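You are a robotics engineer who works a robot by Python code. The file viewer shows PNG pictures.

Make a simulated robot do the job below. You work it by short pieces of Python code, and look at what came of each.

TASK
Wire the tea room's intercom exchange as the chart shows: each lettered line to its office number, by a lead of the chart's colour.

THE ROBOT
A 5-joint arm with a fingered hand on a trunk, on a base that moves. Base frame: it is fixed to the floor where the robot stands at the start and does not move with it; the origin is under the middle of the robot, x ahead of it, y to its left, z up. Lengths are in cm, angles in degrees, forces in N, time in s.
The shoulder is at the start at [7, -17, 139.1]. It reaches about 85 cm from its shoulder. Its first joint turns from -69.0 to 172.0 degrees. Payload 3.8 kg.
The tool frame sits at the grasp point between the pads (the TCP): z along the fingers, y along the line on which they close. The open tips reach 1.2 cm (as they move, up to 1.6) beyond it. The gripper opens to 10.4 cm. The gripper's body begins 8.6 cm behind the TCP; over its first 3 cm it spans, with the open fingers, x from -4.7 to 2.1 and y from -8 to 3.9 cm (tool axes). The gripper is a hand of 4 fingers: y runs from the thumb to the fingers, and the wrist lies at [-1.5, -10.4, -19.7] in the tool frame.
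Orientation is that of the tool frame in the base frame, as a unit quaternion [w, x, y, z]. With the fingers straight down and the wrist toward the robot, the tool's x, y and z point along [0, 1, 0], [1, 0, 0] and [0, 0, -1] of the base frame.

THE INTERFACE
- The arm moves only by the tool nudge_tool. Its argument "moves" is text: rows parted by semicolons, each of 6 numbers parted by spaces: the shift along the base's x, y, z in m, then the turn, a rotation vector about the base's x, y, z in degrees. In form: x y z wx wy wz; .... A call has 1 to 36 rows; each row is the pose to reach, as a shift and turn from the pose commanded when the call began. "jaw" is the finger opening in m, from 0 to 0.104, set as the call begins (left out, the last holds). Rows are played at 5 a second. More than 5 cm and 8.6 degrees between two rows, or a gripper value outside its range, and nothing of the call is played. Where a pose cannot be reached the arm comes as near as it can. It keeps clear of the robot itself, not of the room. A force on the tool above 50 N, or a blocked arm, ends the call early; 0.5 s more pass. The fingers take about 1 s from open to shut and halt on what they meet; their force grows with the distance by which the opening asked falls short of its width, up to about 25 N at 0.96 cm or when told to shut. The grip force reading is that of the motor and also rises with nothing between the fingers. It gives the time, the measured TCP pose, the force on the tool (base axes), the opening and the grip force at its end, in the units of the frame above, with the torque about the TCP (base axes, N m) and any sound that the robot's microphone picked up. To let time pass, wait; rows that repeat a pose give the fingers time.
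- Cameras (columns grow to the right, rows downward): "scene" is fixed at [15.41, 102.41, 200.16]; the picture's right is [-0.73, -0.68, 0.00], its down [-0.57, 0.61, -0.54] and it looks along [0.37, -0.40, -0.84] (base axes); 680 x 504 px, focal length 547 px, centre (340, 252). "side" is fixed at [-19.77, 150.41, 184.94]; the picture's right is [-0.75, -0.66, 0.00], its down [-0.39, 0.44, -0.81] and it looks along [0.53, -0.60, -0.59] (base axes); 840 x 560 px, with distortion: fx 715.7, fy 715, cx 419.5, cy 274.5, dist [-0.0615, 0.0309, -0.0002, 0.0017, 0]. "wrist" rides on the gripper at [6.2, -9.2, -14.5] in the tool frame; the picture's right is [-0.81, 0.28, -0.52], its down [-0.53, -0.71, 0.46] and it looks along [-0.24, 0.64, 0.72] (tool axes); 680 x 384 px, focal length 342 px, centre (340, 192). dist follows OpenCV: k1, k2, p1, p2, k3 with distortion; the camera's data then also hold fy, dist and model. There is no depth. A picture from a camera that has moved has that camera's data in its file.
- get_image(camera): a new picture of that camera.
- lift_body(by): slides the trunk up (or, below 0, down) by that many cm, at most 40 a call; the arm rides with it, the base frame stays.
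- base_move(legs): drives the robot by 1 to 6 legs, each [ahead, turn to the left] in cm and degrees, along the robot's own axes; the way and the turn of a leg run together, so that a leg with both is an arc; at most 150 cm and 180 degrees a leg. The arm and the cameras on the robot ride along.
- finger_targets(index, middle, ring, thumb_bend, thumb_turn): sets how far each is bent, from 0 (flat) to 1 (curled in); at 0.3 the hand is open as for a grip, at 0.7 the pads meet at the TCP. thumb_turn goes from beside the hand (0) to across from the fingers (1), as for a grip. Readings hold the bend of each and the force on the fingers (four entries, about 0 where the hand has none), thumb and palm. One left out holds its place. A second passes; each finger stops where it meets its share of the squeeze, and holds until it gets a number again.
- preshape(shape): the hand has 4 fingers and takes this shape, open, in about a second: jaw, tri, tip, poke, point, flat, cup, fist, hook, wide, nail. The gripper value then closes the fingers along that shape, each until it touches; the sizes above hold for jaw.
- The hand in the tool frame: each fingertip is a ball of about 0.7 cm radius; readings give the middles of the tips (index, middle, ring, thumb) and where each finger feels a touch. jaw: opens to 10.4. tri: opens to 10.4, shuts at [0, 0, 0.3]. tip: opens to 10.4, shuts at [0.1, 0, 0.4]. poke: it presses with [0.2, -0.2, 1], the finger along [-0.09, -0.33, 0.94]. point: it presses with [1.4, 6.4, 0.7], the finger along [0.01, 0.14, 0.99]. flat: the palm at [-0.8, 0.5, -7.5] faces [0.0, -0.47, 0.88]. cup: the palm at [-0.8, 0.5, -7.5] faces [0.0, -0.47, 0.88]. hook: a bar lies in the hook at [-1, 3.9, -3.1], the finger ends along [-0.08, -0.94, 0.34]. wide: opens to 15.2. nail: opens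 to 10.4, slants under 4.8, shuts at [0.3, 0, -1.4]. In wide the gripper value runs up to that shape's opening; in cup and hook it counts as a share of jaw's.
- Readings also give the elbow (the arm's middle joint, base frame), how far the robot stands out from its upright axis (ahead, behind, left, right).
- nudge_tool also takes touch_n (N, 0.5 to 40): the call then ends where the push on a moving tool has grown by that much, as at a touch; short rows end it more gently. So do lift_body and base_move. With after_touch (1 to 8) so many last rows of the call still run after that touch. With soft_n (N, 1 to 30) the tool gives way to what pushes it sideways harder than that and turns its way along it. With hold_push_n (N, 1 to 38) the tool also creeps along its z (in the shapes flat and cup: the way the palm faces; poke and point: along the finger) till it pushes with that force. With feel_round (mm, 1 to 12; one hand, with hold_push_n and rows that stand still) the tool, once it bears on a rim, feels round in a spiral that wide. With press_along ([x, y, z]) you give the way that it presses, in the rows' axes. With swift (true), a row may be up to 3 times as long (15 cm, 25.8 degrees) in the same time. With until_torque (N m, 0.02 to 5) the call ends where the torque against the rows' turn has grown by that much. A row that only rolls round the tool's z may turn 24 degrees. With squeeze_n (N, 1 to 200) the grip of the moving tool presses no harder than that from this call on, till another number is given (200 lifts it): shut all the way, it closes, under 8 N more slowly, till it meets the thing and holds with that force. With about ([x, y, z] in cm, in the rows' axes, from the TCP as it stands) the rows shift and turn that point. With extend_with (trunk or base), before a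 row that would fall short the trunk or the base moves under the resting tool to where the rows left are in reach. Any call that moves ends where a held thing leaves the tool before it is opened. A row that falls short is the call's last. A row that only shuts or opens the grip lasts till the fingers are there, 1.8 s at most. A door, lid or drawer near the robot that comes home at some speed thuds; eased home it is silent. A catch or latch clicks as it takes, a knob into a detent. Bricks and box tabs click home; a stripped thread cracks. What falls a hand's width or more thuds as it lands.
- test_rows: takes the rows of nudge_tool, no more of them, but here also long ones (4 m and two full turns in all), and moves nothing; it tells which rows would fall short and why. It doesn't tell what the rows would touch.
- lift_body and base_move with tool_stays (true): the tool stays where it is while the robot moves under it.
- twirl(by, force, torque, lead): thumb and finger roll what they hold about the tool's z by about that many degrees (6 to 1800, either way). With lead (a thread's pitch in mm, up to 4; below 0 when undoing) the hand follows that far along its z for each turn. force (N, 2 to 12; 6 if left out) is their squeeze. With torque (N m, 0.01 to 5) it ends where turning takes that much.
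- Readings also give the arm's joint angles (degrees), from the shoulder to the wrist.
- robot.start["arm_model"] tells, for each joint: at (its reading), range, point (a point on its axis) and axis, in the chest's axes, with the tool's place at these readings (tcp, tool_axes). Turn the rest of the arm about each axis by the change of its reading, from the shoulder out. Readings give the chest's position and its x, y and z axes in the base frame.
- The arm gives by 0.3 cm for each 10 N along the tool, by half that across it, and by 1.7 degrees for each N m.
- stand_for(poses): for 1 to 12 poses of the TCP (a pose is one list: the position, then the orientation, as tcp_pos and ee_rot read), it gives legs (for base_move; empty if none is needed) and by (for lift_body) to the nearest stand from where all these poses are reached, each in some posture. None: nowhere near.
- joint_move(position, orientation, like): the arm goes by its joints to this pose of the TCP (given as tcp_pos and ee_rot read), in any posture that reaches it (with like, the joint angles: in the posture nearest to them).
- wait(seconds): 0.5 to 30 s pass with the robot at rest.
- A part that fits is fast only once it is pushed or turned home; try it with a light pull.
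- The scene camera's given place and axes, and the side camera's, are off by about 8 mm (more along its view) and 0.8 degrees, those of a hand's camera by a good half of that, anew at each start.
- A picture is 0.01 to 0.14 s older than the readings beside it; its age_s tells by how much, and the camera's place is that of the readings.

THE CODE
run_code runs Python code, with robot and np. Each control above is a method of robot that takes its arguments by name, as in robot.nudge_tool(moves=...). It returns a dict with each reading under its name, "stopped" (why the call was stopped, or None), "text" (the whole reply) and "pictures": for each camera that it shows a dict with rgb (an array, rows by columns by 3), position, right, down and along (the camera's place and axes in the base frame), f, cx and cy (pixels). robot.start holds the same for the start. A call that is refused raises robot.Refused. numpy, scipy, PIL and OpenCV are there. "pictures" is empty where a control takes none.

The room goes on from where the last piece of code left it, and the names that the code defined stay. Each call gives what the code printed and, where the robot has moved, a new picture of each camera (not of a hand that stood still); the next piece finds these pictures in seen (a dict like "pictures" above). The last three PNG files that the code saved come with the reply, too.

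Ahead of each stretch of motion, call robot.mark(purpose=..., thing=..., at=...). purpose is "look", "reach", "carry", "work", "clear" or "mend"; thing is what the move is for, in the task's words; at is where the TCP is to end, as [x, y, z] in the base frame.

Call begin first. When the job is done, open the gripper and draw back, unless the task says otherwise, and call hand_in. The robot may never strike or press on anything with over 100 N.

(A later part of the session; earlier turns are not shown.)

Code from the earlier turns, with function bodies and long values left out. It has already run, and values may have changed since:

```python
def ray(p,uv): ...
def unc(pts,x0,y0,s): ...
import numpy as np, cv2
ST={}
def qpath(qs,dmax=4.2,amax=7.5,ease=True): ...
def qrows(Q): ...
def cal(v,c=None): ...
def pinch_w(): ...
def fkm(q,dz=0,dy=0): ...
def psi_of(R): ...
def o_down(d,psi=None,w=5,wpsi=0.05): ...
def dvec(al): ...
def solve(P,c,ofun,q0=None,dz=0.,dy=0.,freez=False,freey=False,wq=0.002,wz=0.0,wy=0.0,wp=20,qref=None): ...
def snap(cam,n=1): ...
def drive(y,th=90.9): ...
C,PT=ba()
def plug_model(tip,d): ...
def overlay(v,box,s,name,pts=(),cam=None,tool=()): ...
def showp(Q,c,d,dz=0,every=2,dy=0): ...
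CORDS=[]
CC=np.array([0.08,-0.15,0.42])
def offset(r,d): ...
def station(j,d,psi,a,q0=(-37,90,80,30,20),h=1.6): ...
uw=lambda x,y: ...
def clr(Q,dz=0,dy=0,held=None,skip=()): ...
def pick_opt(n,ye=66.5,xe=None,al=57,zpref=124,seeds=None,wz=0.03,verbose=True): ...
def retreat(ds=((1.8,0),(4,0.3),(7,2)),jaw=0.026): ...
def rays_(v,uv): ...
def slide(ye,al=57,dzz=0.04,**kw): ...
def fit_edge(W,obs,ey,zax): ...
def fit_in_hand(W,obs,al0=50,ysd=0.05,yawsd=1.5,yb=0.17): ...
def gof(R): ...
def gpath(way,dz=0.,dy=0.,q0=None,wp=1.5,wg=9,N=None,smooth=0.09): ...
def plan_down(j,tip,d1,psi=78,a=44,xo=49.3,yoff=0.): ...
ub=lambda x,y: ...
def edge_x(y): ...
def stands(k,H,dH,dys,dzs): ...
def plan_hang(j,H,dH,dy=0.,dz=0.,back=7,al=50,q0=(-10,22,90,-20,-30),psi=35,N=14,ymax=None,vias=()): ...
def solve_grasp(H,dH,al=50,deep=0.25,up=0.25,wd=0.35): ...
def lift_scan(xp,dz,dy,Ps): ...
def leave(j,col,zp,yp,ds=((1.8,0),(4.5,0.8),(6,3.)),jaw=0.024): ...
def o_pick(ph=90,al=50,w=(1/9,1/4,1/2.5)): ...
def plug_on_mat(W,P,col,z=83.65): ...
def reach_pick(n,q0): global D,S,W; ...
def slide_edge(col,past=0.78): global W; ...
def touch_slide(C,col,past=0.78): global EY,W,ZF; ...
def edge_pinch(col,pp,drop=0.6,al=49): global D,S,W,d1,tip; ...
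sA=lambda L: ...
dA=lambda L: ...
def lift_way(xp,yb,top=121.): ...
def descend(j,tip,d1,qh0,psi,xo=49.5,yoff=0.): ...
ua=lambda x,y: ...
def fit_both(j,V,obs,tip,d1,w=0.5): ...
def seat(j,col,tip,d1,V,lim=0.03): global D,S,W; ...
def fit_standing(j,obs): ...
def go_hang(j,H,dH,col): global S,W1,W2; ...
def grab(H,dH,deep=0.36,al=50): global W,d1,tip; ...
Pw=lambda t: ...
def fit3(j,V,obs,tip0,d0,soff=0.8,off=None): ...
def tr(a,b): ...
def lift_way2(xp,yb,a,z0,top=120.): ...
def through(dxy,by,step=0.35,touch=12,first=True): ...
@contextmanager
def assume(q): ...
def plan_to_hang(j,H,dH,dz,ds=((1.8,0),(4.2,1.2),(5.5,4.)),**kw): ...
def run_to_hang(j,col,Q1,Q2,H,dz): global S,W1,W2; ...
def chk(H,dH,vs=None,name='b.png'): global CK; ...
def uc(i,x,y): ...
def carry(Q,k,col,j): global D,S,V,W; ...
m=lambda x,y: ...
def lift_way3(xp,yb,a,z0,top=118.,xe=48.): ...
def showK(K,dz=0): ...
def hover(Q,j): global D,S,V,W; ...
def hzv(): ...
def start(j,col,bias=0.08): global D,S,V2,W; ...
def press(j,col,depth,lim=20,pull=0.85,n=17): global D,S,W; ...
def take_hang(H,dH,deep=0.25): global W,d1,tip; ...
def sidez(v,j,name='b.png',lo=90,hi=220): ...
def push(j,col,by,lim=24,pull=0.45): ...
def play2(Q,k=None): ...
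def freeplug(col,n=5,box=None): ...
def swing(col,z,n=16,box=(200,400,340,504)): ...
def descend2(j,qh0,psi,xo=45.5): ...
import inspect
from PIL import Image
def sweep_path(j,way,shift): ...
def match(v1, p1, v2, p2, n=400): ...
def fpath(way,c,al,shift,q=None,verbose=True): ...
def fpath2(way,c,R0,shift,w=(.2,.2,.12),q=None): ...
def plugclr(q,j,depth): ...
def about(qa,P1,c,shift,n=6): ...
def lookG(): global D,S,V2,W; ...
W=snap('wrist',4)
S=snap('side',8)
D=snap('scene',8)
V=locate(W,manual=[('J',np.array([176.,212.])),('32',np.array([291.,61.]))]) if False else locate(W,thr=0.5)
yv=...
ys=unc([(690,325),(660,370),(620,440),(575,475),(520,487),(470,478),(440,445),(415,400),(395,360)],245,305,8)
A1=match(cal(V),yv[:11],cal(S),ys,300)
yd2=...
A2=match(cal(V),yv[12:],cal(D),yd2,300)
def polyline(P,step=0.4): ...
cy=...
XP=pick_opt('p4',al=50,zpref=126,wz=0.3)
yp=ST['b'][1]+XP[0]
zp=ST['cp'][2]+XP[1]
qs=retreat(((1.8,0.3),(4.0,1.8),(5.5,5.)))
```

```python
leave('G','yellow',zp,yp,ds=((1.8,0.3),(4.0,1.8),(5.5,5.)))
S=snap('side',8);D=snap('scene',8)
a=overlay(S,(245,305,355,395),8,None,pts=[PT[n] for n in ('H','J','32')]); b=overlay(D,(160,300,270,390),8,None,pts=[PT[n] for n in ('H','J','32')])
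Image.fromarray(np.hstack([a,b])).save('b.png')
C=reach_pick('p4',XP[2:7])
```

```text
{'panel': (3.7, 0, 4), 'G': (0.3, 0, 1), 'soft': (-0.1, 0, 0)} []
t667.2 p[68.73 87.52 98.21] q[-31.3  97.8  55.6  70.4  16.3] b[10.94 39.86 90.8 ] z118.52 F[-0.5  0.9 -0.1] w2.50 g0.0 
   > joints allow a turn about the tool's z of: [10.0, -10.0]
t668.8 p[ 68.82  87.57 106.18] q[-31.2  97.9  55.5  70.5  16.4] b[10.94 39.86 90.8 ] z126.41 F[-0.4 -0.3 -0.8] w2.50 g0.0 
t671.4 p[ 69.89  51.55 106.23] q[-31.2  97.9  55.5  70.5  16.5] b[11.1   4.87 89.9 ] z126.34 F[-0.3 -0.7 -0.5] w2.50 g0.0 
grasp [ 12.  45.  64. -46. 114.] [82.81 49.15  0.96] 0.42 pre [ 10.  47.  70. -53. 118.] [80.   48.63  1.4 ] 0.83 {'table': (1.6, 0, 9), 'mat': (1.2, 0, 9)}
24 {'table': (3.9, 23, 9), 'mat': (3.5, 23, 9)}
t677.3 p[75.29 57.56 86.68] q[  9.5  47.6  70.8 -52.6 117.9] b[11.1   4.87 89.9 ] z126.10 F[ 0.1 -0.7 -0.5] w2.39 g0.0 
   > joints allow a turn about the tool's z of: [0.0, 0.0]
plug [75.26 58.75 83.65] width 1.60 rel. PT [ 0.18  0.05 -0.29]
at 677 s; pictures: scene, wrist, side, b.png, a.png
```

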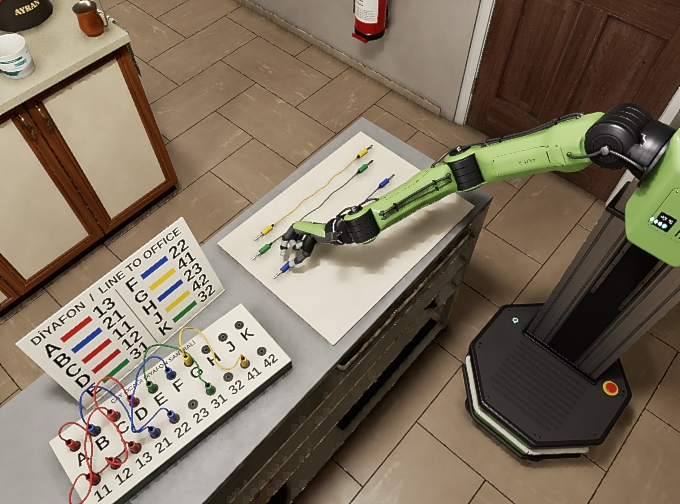

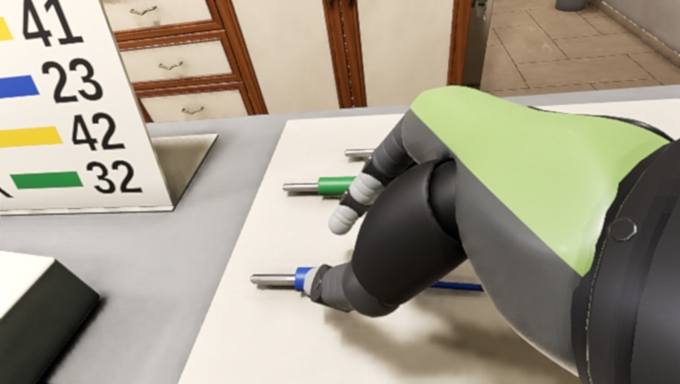

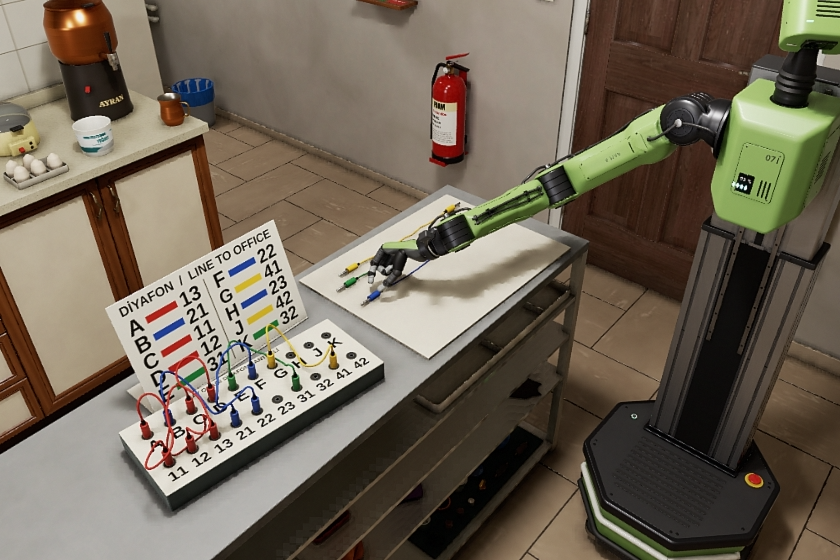

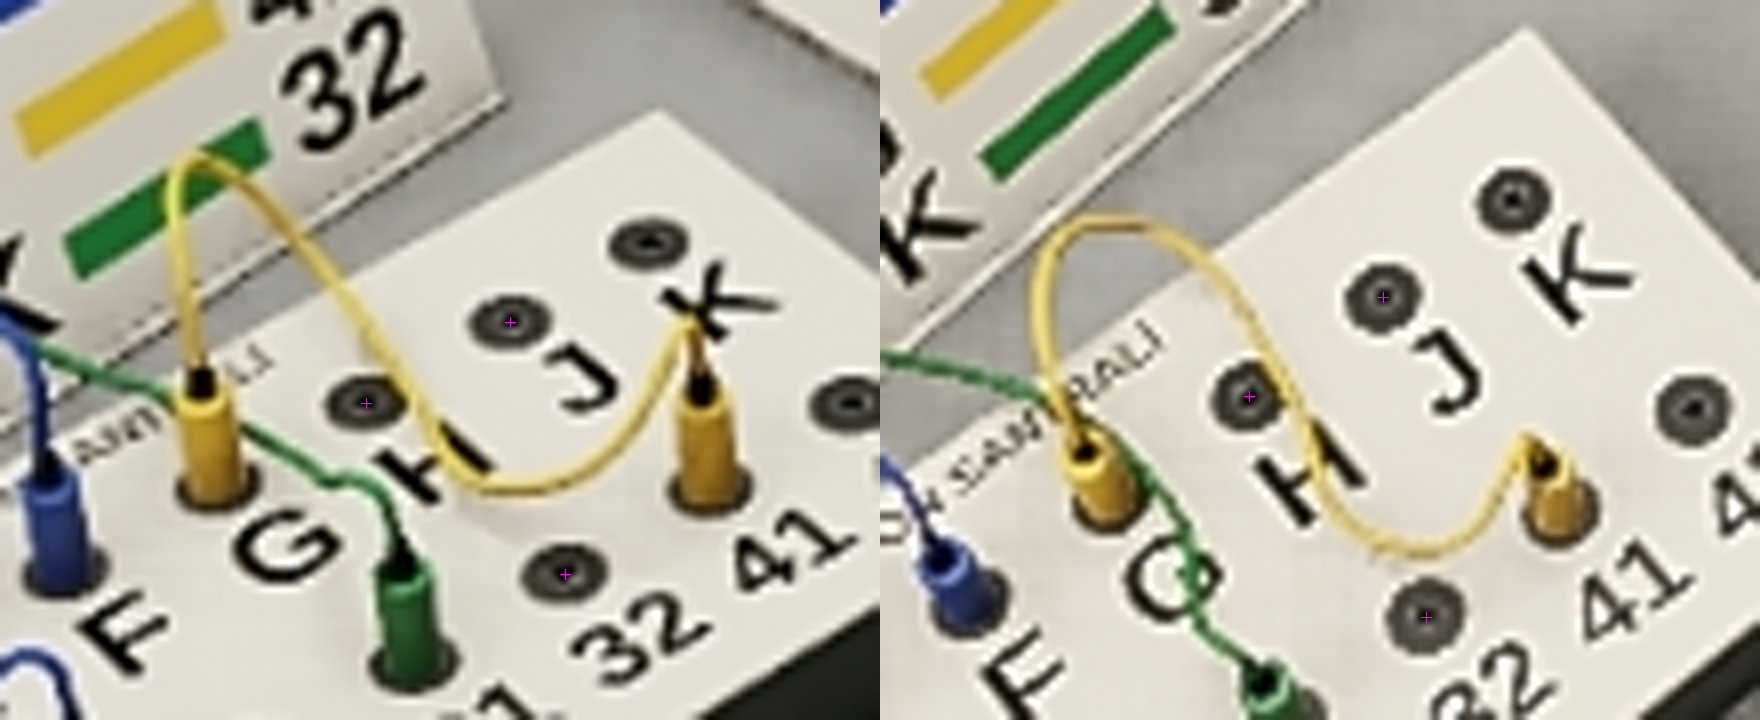

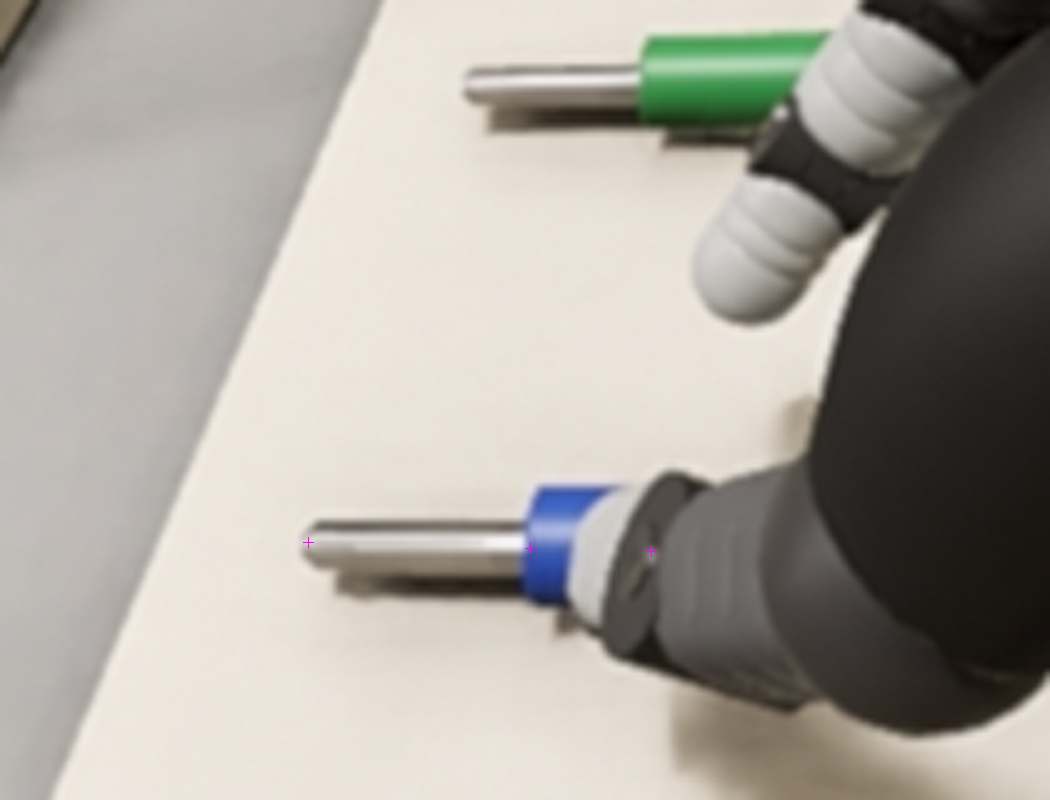

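```python
pp,cp=touch_slide(C,'blue',past=0.7); print(pp,cp)
```

```text
edge [65.62 65.65 65.68 65.68 65.71 65.68]
t679.3 p[75.23 58.37 84.12] q[ 13.4  44.7  63.8 -49.3 112.3] b[11.1   4.87 89.9 ] z126.10 F[-0.8 -0.1  0.8] w2.46 g0.1 STOP: stopped in row 5: the force on the tool changed by as much as was asked; the commanded pose now lies on the row's line, as far along as the tool got
   > touch: [-, -, -, [-0.57, -2.14, 1.1]]
   > joints allow a turn about the tool's z of: [0.0, 0.0]
   > stopped in row 5: the force on the tool changed by as much as was asked; the commanded pose now lies on the row's line, as far along as the tool got
t680.8 p[75.24 58.33 84.12] q[ 13.3  44.7  63.9 -49.3 112.3] b[11.1   4.87 89.9 ] z126.10 F[0.  0.2 0.5] w1.07 g3.2 
   > mean force: [-0.4, 0.01, 1.84]
   > touch: [[-0.02, 0.75, 0.34], -, -, [0.02, -0.82, 0.64]]
   > joints allow a turn about the tool's z of: [0.0, 0.0]
flat pinch [75.29 58.6  83.97] offset 0.56 [2.9, 0.0, 0.0, 0.1, 3.7, 0.0]
slide end [ 36.  38.  35. -35.  92.] [88.44 52.03  0.08] 0.03
t682.7 p[75.25 66.05 84.3 ] q[ 36.2  38.2  35.6 -35.   91.9] b[11.1   4.87 89.9 ] z126.11 F[ 0.  -0.9 -0.1] w0.95 g3.5 
   > touch: [[-0.1, 0.8, 0.49], -, -, [0.03, -0.7, 0.55]]
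   > joints allow a turn about the tool's z of: [10.0, 0.0]
offset 0.67 [75.26 66.32 84.15] [2.8, 0.0, 0.1, 0.0, 2.8, 0.0]
edge [64.9  65.86 65.86 65.86 65.83 65.83]
plug [75.23 66.58 83.53] width 1.76 rel. PT [-0.    0.21 -0.3 ]
pinch past edge 0.52, centre past edge 0.73 z 83.83327007232498 83.84042495326534
0.5241899289325858 0.7326484891761567
at 683 s; pictures: scene, wrist, side, a.png
```

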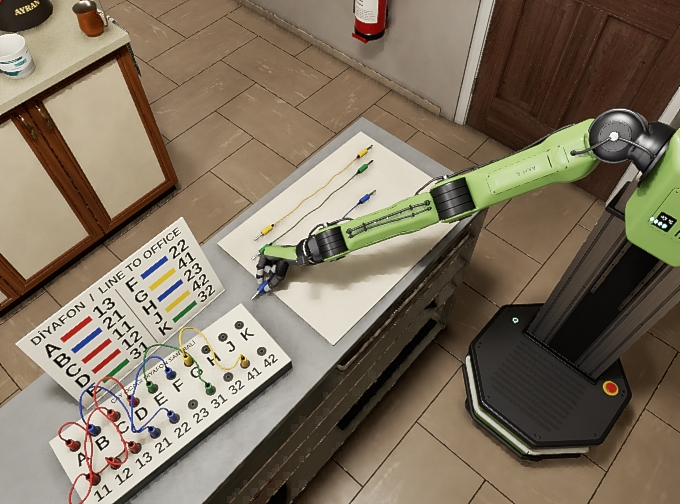

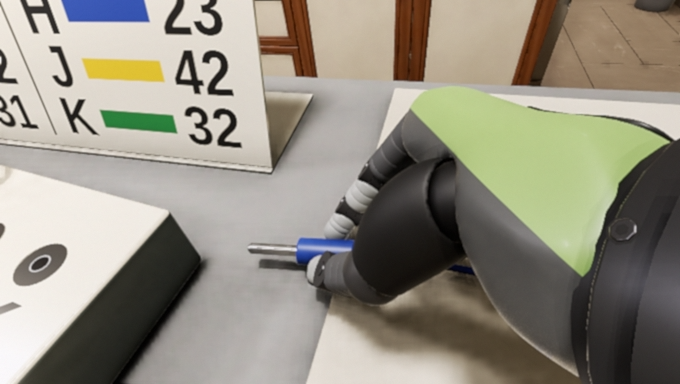

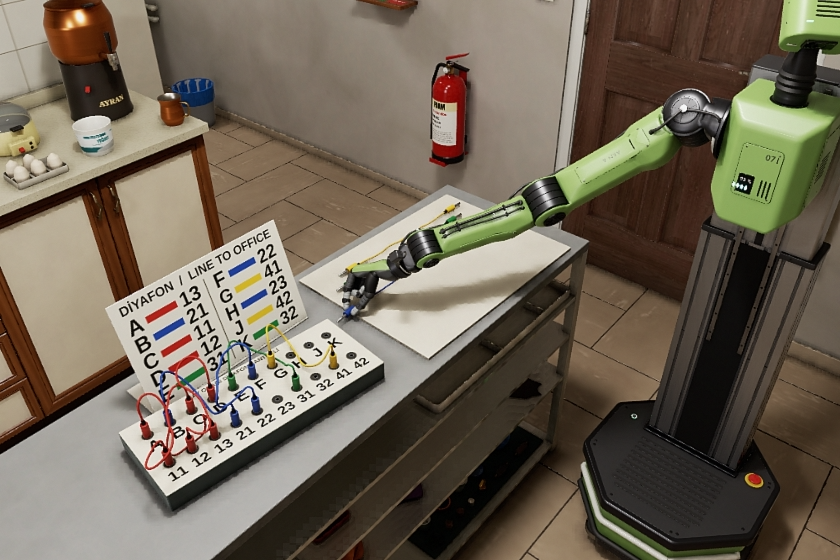

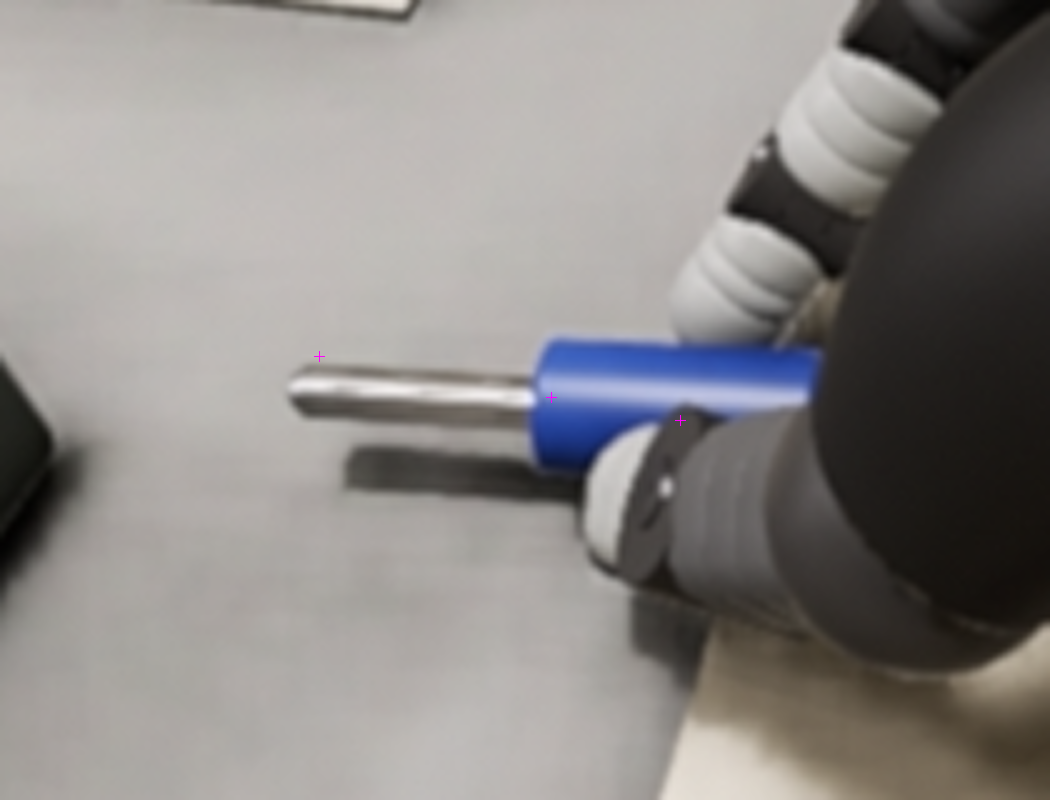

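```python
y0=pinch_w()[1]
r=slide(y0+0.27,al=52,dzz=-0.03)
dy_=pinch_w()[1]-y0; print(dy_,pinch_w())
o=edge_pinch('blue',pp+dy_,drop=0.45)
print(ST['p'])
```

```text
slide end [ 37.  38.  34. -34.  91.] [88.61 52.03  0.07] 0.02
t683.4 p[75.18 66.08 84.14] q[ 36.5  38.1  35.  -34.7  91.8] b[11.1   4.87 89.9 ] z126.11 F[ 0.2 -0.9  0.2] w0.95 g2.8 
   > touch: [[-0.12, 0.85, 0.5], -, -, [0.01, -0.78, 0.45]]
   > joints allow a turn about the tool's z of: [10.0, 0.0]
0.030295942179535018 [75.19 66.35 83.99]
[ 36.  38.  33. -30.  94.] [88.89 49.    0.01] 0.0
t685.0 p[75.19 66.5  83.53] q[ 36.5  37.8  32.3 -29.   93.5] b[11.1   4.87 89.9 ] z126.10 F[ 0.5  0.3 -0.2] w1.82 g0.1 
   > joints allow a turn about the tool's z of: [20.0, -10.0]
t686.5 p[75.25 66.53 83.65] q[ 36.4  37.8  32.4 -29.2  93.5] b[11.1   4.87 89.9 ] z126.10 F[-0.3  0.2  0.1] w0.52 g5.3 
   > mean force: [-0.06, -0.05, 0.31]
   > touch: [[0.21, 0.67, 0.4], -, -, [0.05, -0.79, 0.35]]
   > joints allow a turn about the tool's z of: [20.0, -10.0]
offset -0.20 [75.15 66.89 83.37] [89.11 48.75 -0.16]
[75.25 66.53 83.65]
at 686 s; pictures: scene, wrist, side, a.png
```

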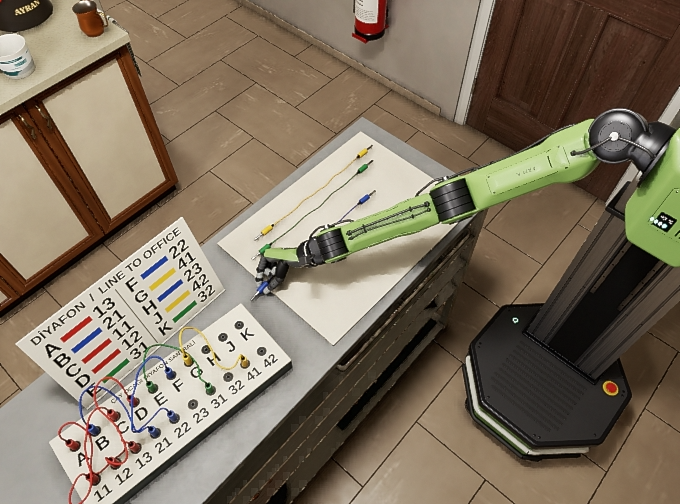

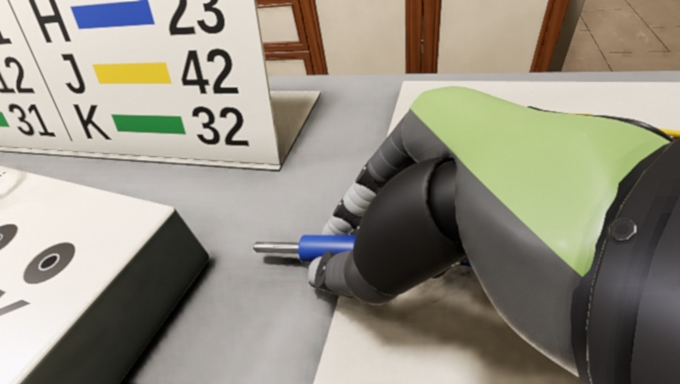

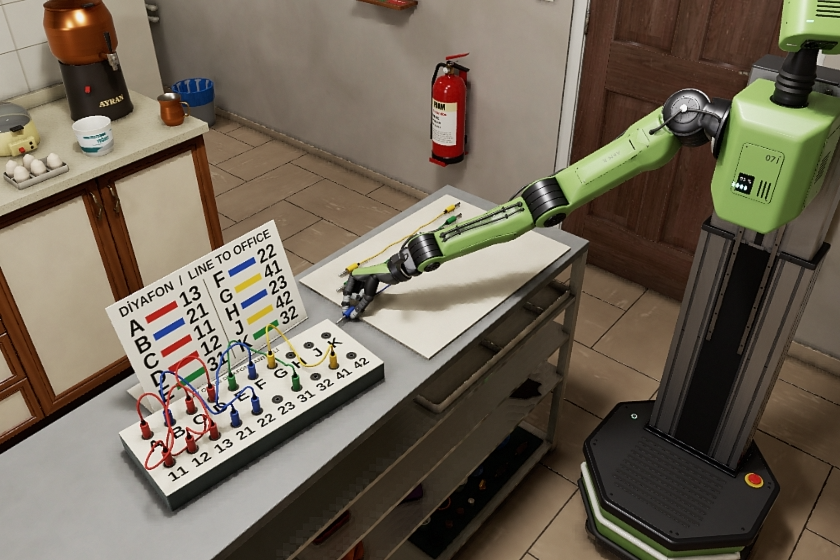

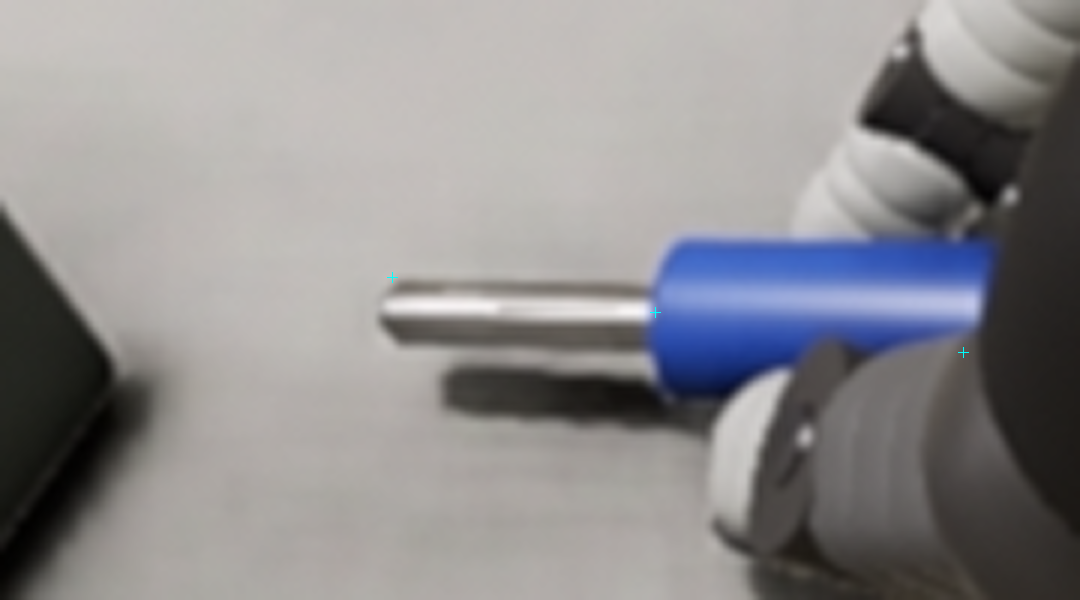

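```python
tip,d1=fit_in_hand(W,[(0.3,uw(410,313),0.5),(None,uw(630,318),0.4),(2.85,uw(672,320),0.8)],al0=42)
print(ST['tips'][[0,3]],ST['touch'],ST['R']@d1)
yb=ST['b'][1]
qh0,zh,_,c=station('23',dvec(50),80,45); print(np.round(qh0),zh+4.8)
K=gpath(lift_way3(75.2,yb,52,83.4,top=117,xe=47.5),wg=7); showK(K)
Q=qpath(K,dmax=4,amax=8.4,ease=False); print(len(Q),clr(Q[2:]))
```

```text
alpha 45.1 yaw -5.1 along 0.15 offset -0.09 y -0.03 ct [0.09 0.07 0.44] res [ 1.4 -1.   0.5 -2.1  0.1 -0.6 -3.4]
[[ 0.17  1.12  0.47]
 [ 0.   -1.32  0.42]] [[0.21, 0.67, 0.4], None, None, [0.05, -0.79, 0.35]] [-0.07  1.   -0.06]
[-38.  86.  78.  41.   3.] 128.67463076707847
[ 36.  38.  32. -29.  94.] [75.1 66.9 83.4] [-0.66  0.    0.75] psi 89
[ 29.  42.  55. -46.  93.] [75.2 66.1 90. ] [-0.61 -0.1   0.78] psi 83
[ 18.  51.  73. -44.  89.] [74.9 64.9 97.2] [-0.55 -0.37  0.75] psi 76
[ -0.  70.  80. -16.  75.] [ 74.2  62.9 104.5] [-0.05 -0.7   0.71] psi 69
[-17.  96.  73.  22.  55.] [ 72.1  61.5 111.2] [ 0.6  -0.41  0.68] psi 64
[-23. 113.  71.  57.  35.] [ 60.7  59.9 116.3] [ 0.71 -0.06  0.7 ] psi 88
[-26. 124.  84.  67.  10.] [ 47.6  56.8 116. ] [0.71 0.17 0.68] psi 113
29 {}
at 686 s; pictures: none, as the robot has not moved
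```

```python
for a,wg in ((50,12),(44,9),(44,14),(58,12)):
    K=gpath(lift_way3(75.2,yb,a,83.4,top=117,xe=47.5),wg=wg); print('a',a,'wg',wg); showK(K)
    Q=qpath(K,dmax=4,amax=8.4,ease=False); print(len(Q),clr(Q[2:]))
```

```text
a 50 wg 12
[ 36.  38.  32. -29.  94.] [75.1 66.9 83.4] [-0.66  0.    0.75] psi 89
[ 30.  42.  56. -49.  95.] [75.1 65.8 90.1] [-0.61 -0.07  0.79] psi 83
[ 13.  53.  76. -42.  96.] [74.8 63.7 97.2] [-0.59 -0.36  0.72] psi 78
[-18.  89.  80.  -3.  90.] [ 73.7  60.3 105. ] [ 0.05 -0.58  0.82] psi 73
[-34. 114.  62.  39.  64.] [ 71.9  60.6 111.1] [ 0.53 -0.1   0.84] psi 54
[-31. 121.  62.  71.  31.] [ 60.8  58.3 116.3] [0.61 0.07 0.79] psi 90
[-27. 123.  81.  76.   4.] [ 47.6  54.8 116. ] [0.73 0.15 0.67] psi 123
31 {}
a 44 wg 9
[ 36.  38.  32. -29.  94.] [75.1 66.9 83.4] [-0.66  0.    0.75] psi 89
[ 25.  43.  58. -43.  97.] [75.2 65.6 90. ] [-0.65 -0.12  0.75] psi 83
[  8.  56.  76. -32.  97.] [74.8 63.1 97.3] [-0.58 -0.42  0.7 ] psi 82
[-16.  86.  76.   4.  86.] [ 74.   60.  104.7] [ 0.06 -0.59  0.8 ] psi 76
[-31. 109.  58.  51.  56.] [ 72.1  57.8 111.1] [ 0.54 -0.14  0.83] psi 67
[-36. 121.  54.  92.  16.] [ 60.7  53.7 116.3] [0.61 0.06 0.79] psi 110
[-41. 131.  68. 107. -24.] [ 47.5  49.  116. ] [0.77 0.07 0.63] psi 160
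34 {}
a 44 wg 14
[ 36.  38.  32. -29.  94.] [75.1 66.9 83.4] [-0.66  0.    0.75] psi 89
[ 26.  43.  58. -47.  97.] [75.  65.4 90. ] [-0.64 -0.1   0.77] psi 83
[  3.  60.  78. -30. 104.] [74.6 61.8 97.4] [-0.6  -0.41  0.69] psi 84
[-32. 103.  71.  13.  99.] [ 73.7  59.3 104.8] [ 0.11 -0.38  0.92] psi 73
[-43. 119.  49.  60.  60.] [ 72.   57.8 111.1] [0.43 0.06 0.9 ] psi 51
[-40. 124.  50.  96.  10.] [ 60.8  53.6 116.4] [0.58 0.11 0.81] psi 113
[-42. 131.  67. 107. -25.] [ 47.5  49.1 116. ] [0.77 0.08 0.63] psi 160
36 {}
a 58 wg 12
[ 36.  38.  32. -29.  94.] [75.1 66.9 83.4] [-0.66  0.    0.75] psi 89
[ 47.  39.  36. -55.  84.] [75.6 66.8 89.9] [-0.47  0.07  0.88] psi 91
[ 56.  41.  39. -72.  67.] [74.9 66.  97.4] [-0.29  0.08  0.95] psi 104
[ 58.  42.  51. -81.  34.] [ 73.7  64.9 104.6] [-0.01 -0.05  1.  ] psi 33
[ 41.  46.  82. -76.   7.] [ 72.1  64.  110.7] [ 0.46 -0.34  0.82] psi 4
[  1.  77. 111. -34.  17.] [ 61.3  63.7 116.1] [ 0.86 -0.38  0.33] psi 44
[-20. 123. 103.  19.  39.] [ 47.4  63.  115.9] [0.77 0.09 0.63] psi 77
29 {}
at 686 s; pictures: none, as the robot has not moved
```

```python
K=gpath(lift_way3(75.2,yb,50,83.4,top=117,xe=47.5),wg=11)
Q=qpath(K,dmax=4,amax=8.4,ease=False); print(len(Q),robot.test_rows(moves=qrows(Q[:12]))['text'][:40])
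robot.mark(purpose='carry',thing='blue lead, to office 23',at=[float(v) for v in PT['23']+[0,0,7]])
r=play2(Q,12); print('offset',offset(r,d1),ST['tips'][[0,3]])
W=snap('wrist',3); S=snap('side',2)
overlay(W,(190,195,370,295),6,'a.png',tool=plug_model(tip,d1));
```

```text
31 every row is in reach
fingertips at the 
t689.4 p[ 74.37  60.65 104.75] q[-10.3  79.6  80.8 -10.7  85.5] b[11.09  4.87 89.9 ] z126.10 F[-0.2  0.4 -0.5] w0.52 g5.8 
   > touch: [[0.18, 0.77, 0.39], -, -, [0.03, -0.71, 0.41]]
   > joints allow a turn about the tool's z of: [10.0, 0.0]
t694.5 p[ 47.62  54.34 116.46] q[-27.3 123.7  81.   76.5   3.3] b[11.09  4.87 89.9 ] z126.17 F[ 0.4  0.1 -0.5] w0.52 g5.2 
   > touch: [[0.21, 0.65, 0.4], -, -, [0.11, -0.74, 0.39]]
   > joints allow a turn about the tool's z of: [0.0, 0.0]
offset -0.21207826136222963 [[ 0.17  1.12  0.47]
 [ 0.   -1.32  0.42]]
at 695 s; pictures: scene, wrist, side, a.png
```

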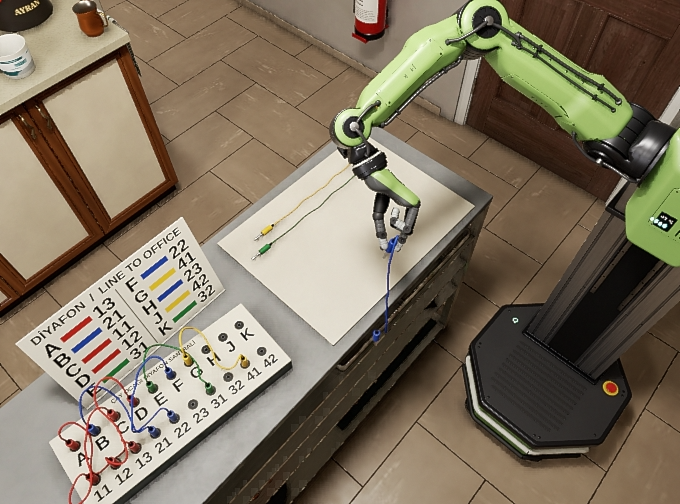

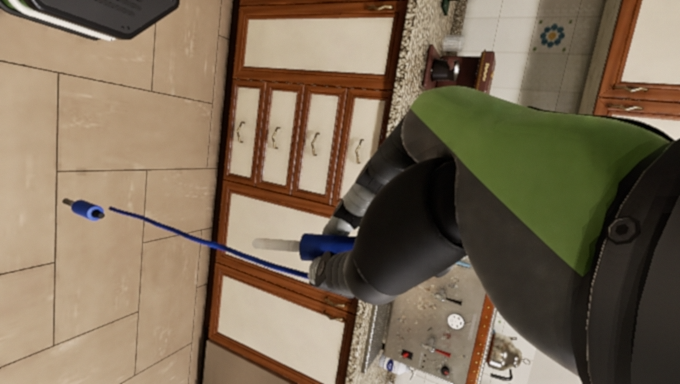

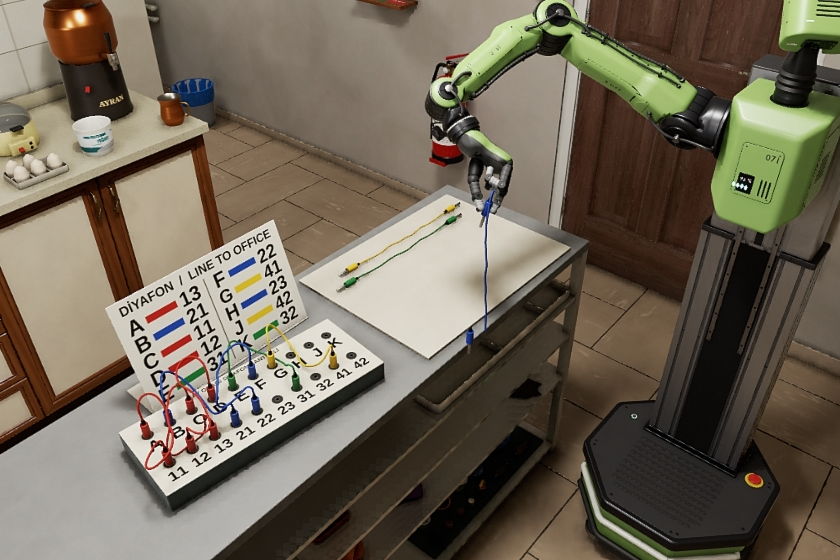

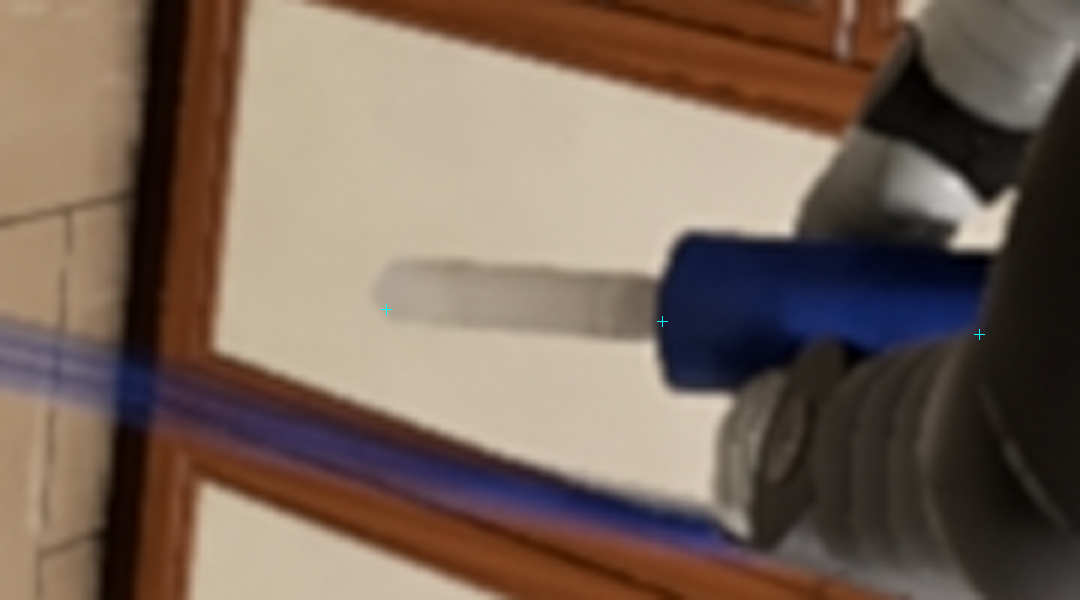

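```python
tip,d1=fit_in_hand(W,[(0.3,uw(405,290),0.5),(None,uw(630,307),0.4),(2.85,uw(676,311),0.8)],al0=46)
for a in (43,45,47):
  for psi in (76,82):
    qh0,zh,_,c=station('23',d1,psi,a); print(a,psi,np.round(qh0),round(zh+4.8,1),round(c,2))
```

```text
alpha 49.7 yaw -4.9 along 0.08 offset -0.11 y -0.03 ct [0.09 0.07 0.44] res [ 1.5 -0.9  0.4 -2.2  0.1 -0.6 -3.3]
43 76 [-37.  78.  78.  37.   3.] 132.3 0.0
43 82 [-37.  81.  76.  45.   3.] 130.3 0.0
45 76 [-35.  81.  79.  36.   6.] 130.1 0.0
45 82 [-36.  84.  76.  44.   6.] 128.1 0.0
47 76 [-34.  84.  80.  35.  10.] 127.6 0.0
47 82 [-34.  87.  76.  44.  10.] 125.5 0.0
at 695 s; pictures: none, as the robot has not moved
```

```python
Hh=np.array([46.5,98.3,67.5])
for ybb in (46,50,54):
    print('yb',ybb); stands('H',Hh,np.array([0,0,-1.]),[ybb-ST['b'][1]],[0,5,10])
for a in (50,48,46.5,43):
    qh0,zh,_,c=station('23',d1,80,a); print(a,np.round(qh0),round(zh+4.8,1),round(c,2))
```

```text
yb 46
41.13 0 H [  0  16  71 -13 -45] psi 36 c 0.0 {'table': (0.9, 0, 4)} | H [-39  87  59  62   2] psi 82 c 0.0 {'panel': (2.0, 0, 2), 'soft': (0.0, 0, 4)}
41.13 5 H [  5  14  53   0 -47] psi 36 c 0.0 {'table': (0.9, 0, 4)} | H [-37  80  66  46   3] psi 70 c 0.0 {'panel': (2.0, 0, 2), 'soft': (-0.1, 0, 1)}
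41.13 10 H [ 21  11  14  22 -51] psi 34 c 0.3 {'table': (1.0, 0, 4)} | H [-34  71  73  25   3] psi 54 c 0.0 {'panel': (2.0, 0, 2), 'soft': (-0.3, 0, 1)}
yb 50
45.13 0 H [ -8  18  78 -12 -43] psi 37 c 0.0 {'table': (0.8, 0, 4)} | H [-43  87  53  74  -5] psi 91 c 0.0 {'panel': (2.0, 0, 2), 'chart': (2.2, 0, 17), 'soft': (-0.4, 0, 4)}
45.13 5 H [ -3  15  62  -1 -46] psi 37 c 0.0 {'table': (0.8, 0, 4)} | H [-41  80  59  60  -3] psi 80 c 0.0 {'panel': (2.0, 0, 2), 'soft': (0.1, 0, 1)}
45.13 10 H [  7  13  37  14 -49] psi 36 c 0.0 {'table': (0.9, 0, 4)} | H [-38  73  65  43  -3] psi 66 c 0.0 {'panel': (2.0, 0, 2), 'soft': (-0.2, 0, 1)}
yb 54
49.13 0 H [-15  20  83 -11 -41] psi 39 c 0.0 {'table': (0.7, 0, 4)} | H [-47  87  49  84 -11] psi 98 c 0.0 {'panel': (2.0, 0, 2), 'chart': (0.4, 0, 18), 'soft': (-0.6, 0, 4)}
49.13 5 H [-10  16  68   0 -44] psi 38 c 0.0 {'table': (0.7, 0, 4)} | H [-45  80  54  71  -9] psi 87 c 0.0 {'panel': (2.0, 0, 2), 'chart': (3.2, 0, 17), 'soft': (-0.2, 0, 4)}
49.13 10 H [ -1  14  47  13 -47] psi 38 c 0.0 {'table': (0.8, 0, 4)} | H [-42  73  60  56  -8] psi 74 c 0.0 {'panel': (2.0, 0, 2), 'soft': (0.0, 0, 1)}
50 [-31.  91.  78.  41.  16.] 121.7 0.0
48 [-33.  88.  78.  41.  12.] 124.8 0.0
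46.5 [-34.  85.  78.  41.   9.] 126.9 0.0
43 [-37.  80.  76.  42.   3.] 131.0 0.0
at 695 s; pictures: none, as the robot has not moved
```

```python
robot.mark(purpose='carry',thing='blue lead, to office 23',at=[float(v) for v in PT['23']+[0,0,7]])
drive(50.0)
W=snap('wrist',3); S=snap('side',2)
overlay(W,(190,195,370,295),6,'a.png',tool=plug_model(tip,d1))
qh0,_,_,c=solve(PT['23']+[0,0,1.9],tip,o_down(d1,None,2),q0=(-34,86,78,41,9)); psi=psi_of(fkm(qh0)[1]); print(np.round(qh0),psi,c)
Q=descend2('23',qh0,psi)
showp(Q,CC,d1,every=3)
```

```text
t697.5 p[ 45.71  99.71 116.44] q[-27.4 123.6  81.1  76.5   3.3] b[10.1  49.36 91.5 ] z126.19 F[ 0.2 -0.4  0. ] w0.52 g5.3 
   > touch: [[0.19, 0.64, 0.39], -, -, [0.05, -0.73, 0.33]]
[-34.  85.  73.  45.  10.] 80.94803557128105 7.476054345598202e-05
14 [-34.  85.  73.  45.  10.] psi 81 {'soft': (2.3, 13, 4)} home {'panel': (1.8, 0, 4), 'soft': (-0.7, 0, 5)}
every row is in reach
fingertips at the last pose, as now be
[-28 124  81  77   2] pinch [ 45.6  99.7 115.8] pin [ 0.2   0.13 -0.97] g [0.72 0.15 0.67] psi 126
[-32 120  82  75  -3] pinch [ 45.7  98.7 111.4] pin [ 0.15  0.14 -0.98] g [0.75 0.12 0.65] psi 129
[-39 114  85  65 -10] pinch [ 46.9  97.8 103.6] pin [ 0.16  0.16 -0.97] g [0.76 0.14 0.63] psi 123
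[-40 105  78  62  -5] pinch [ 54.3  97.7 100. ] pin [ 0.16  0.08 -0.98] g [0.77 0.1  0.64] psi 108
[-38  94  74  56   5] pinch [59.4 96.7 96.5] pin [ 0.06  0.   -1.  ] g [ 0.76 -0.03  0.65] psi 95
[-34  85  73  45  10] pinch [63.7 96.8 93.5] pin [ 0. -0. -1.] g [ 0.76 -0.09  0.64] psi 81
[-34  85  73  45  10] pinch [63.7 96.8 93.5] pin [ 0. -0. -1.] g [ 0.76 -0.09  0.64] psi 81
at 698 s; pictures: scene, wrist, side, a.png
```

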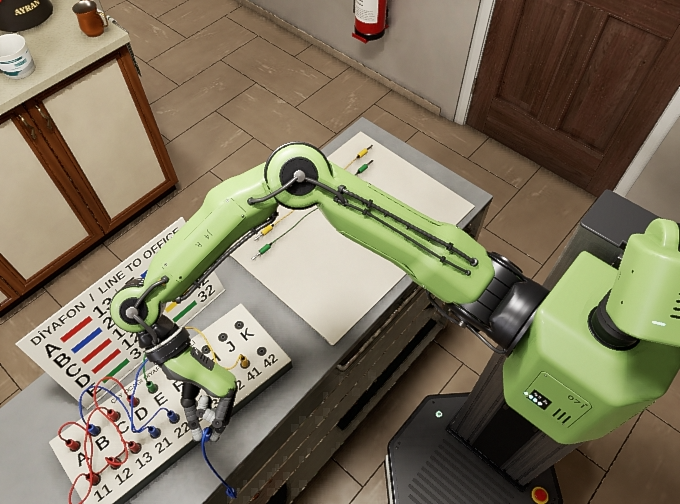

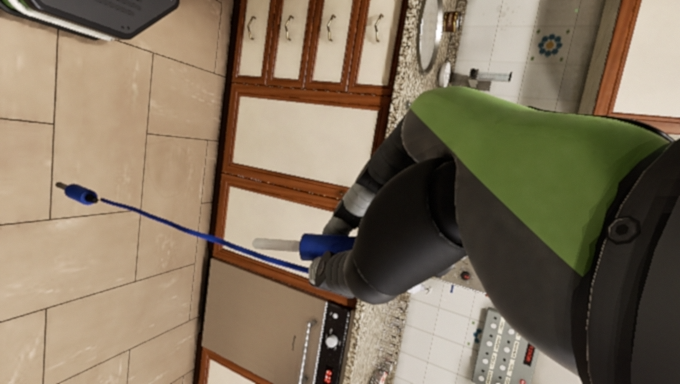

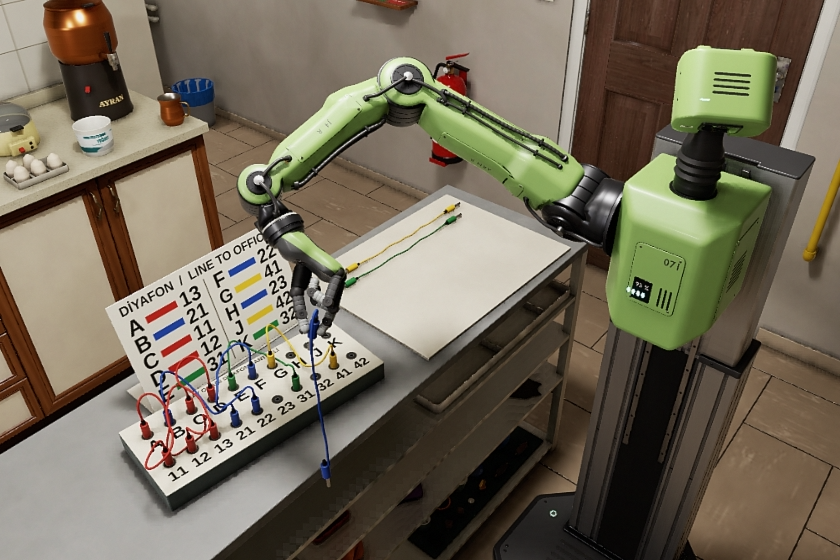

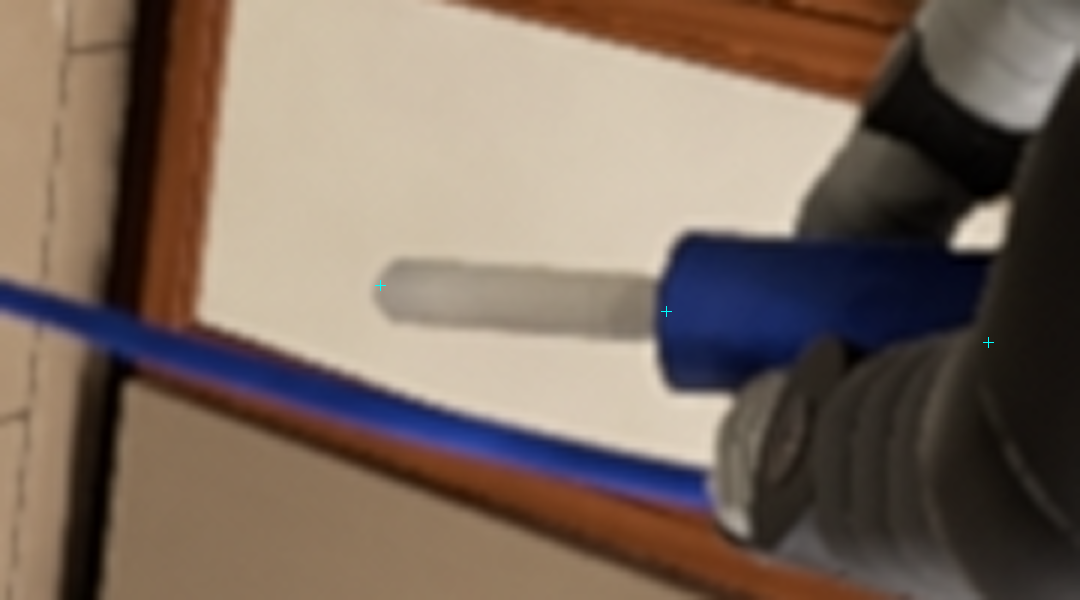

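```python
hover(Q,'23')
```

```text
t704.2 p[63.66 96.52 93.92] q[-34.1  85.5  73.3  44.6   9.8] b[10.1  49.35 91.4 ] z126.28 F[ 0.7  0.3 -0.3] w0.52 g5.2 
   > touch: [[0.08, 0.73, 0.45], -, -, [0.1, -0.73, 0.22]]
   > joints allow a turn about the tool's z of: [0.0, -20.0]
offset -0.01553437677232915
32 0.62 [ 0.11 -0.12]; 
shift [-0.08  0.09  0.04 -0.01  0.02 -0.02] res [ 0.1 -0. ]
at 704 s; pictures: scene, wrist, side, a.png
```

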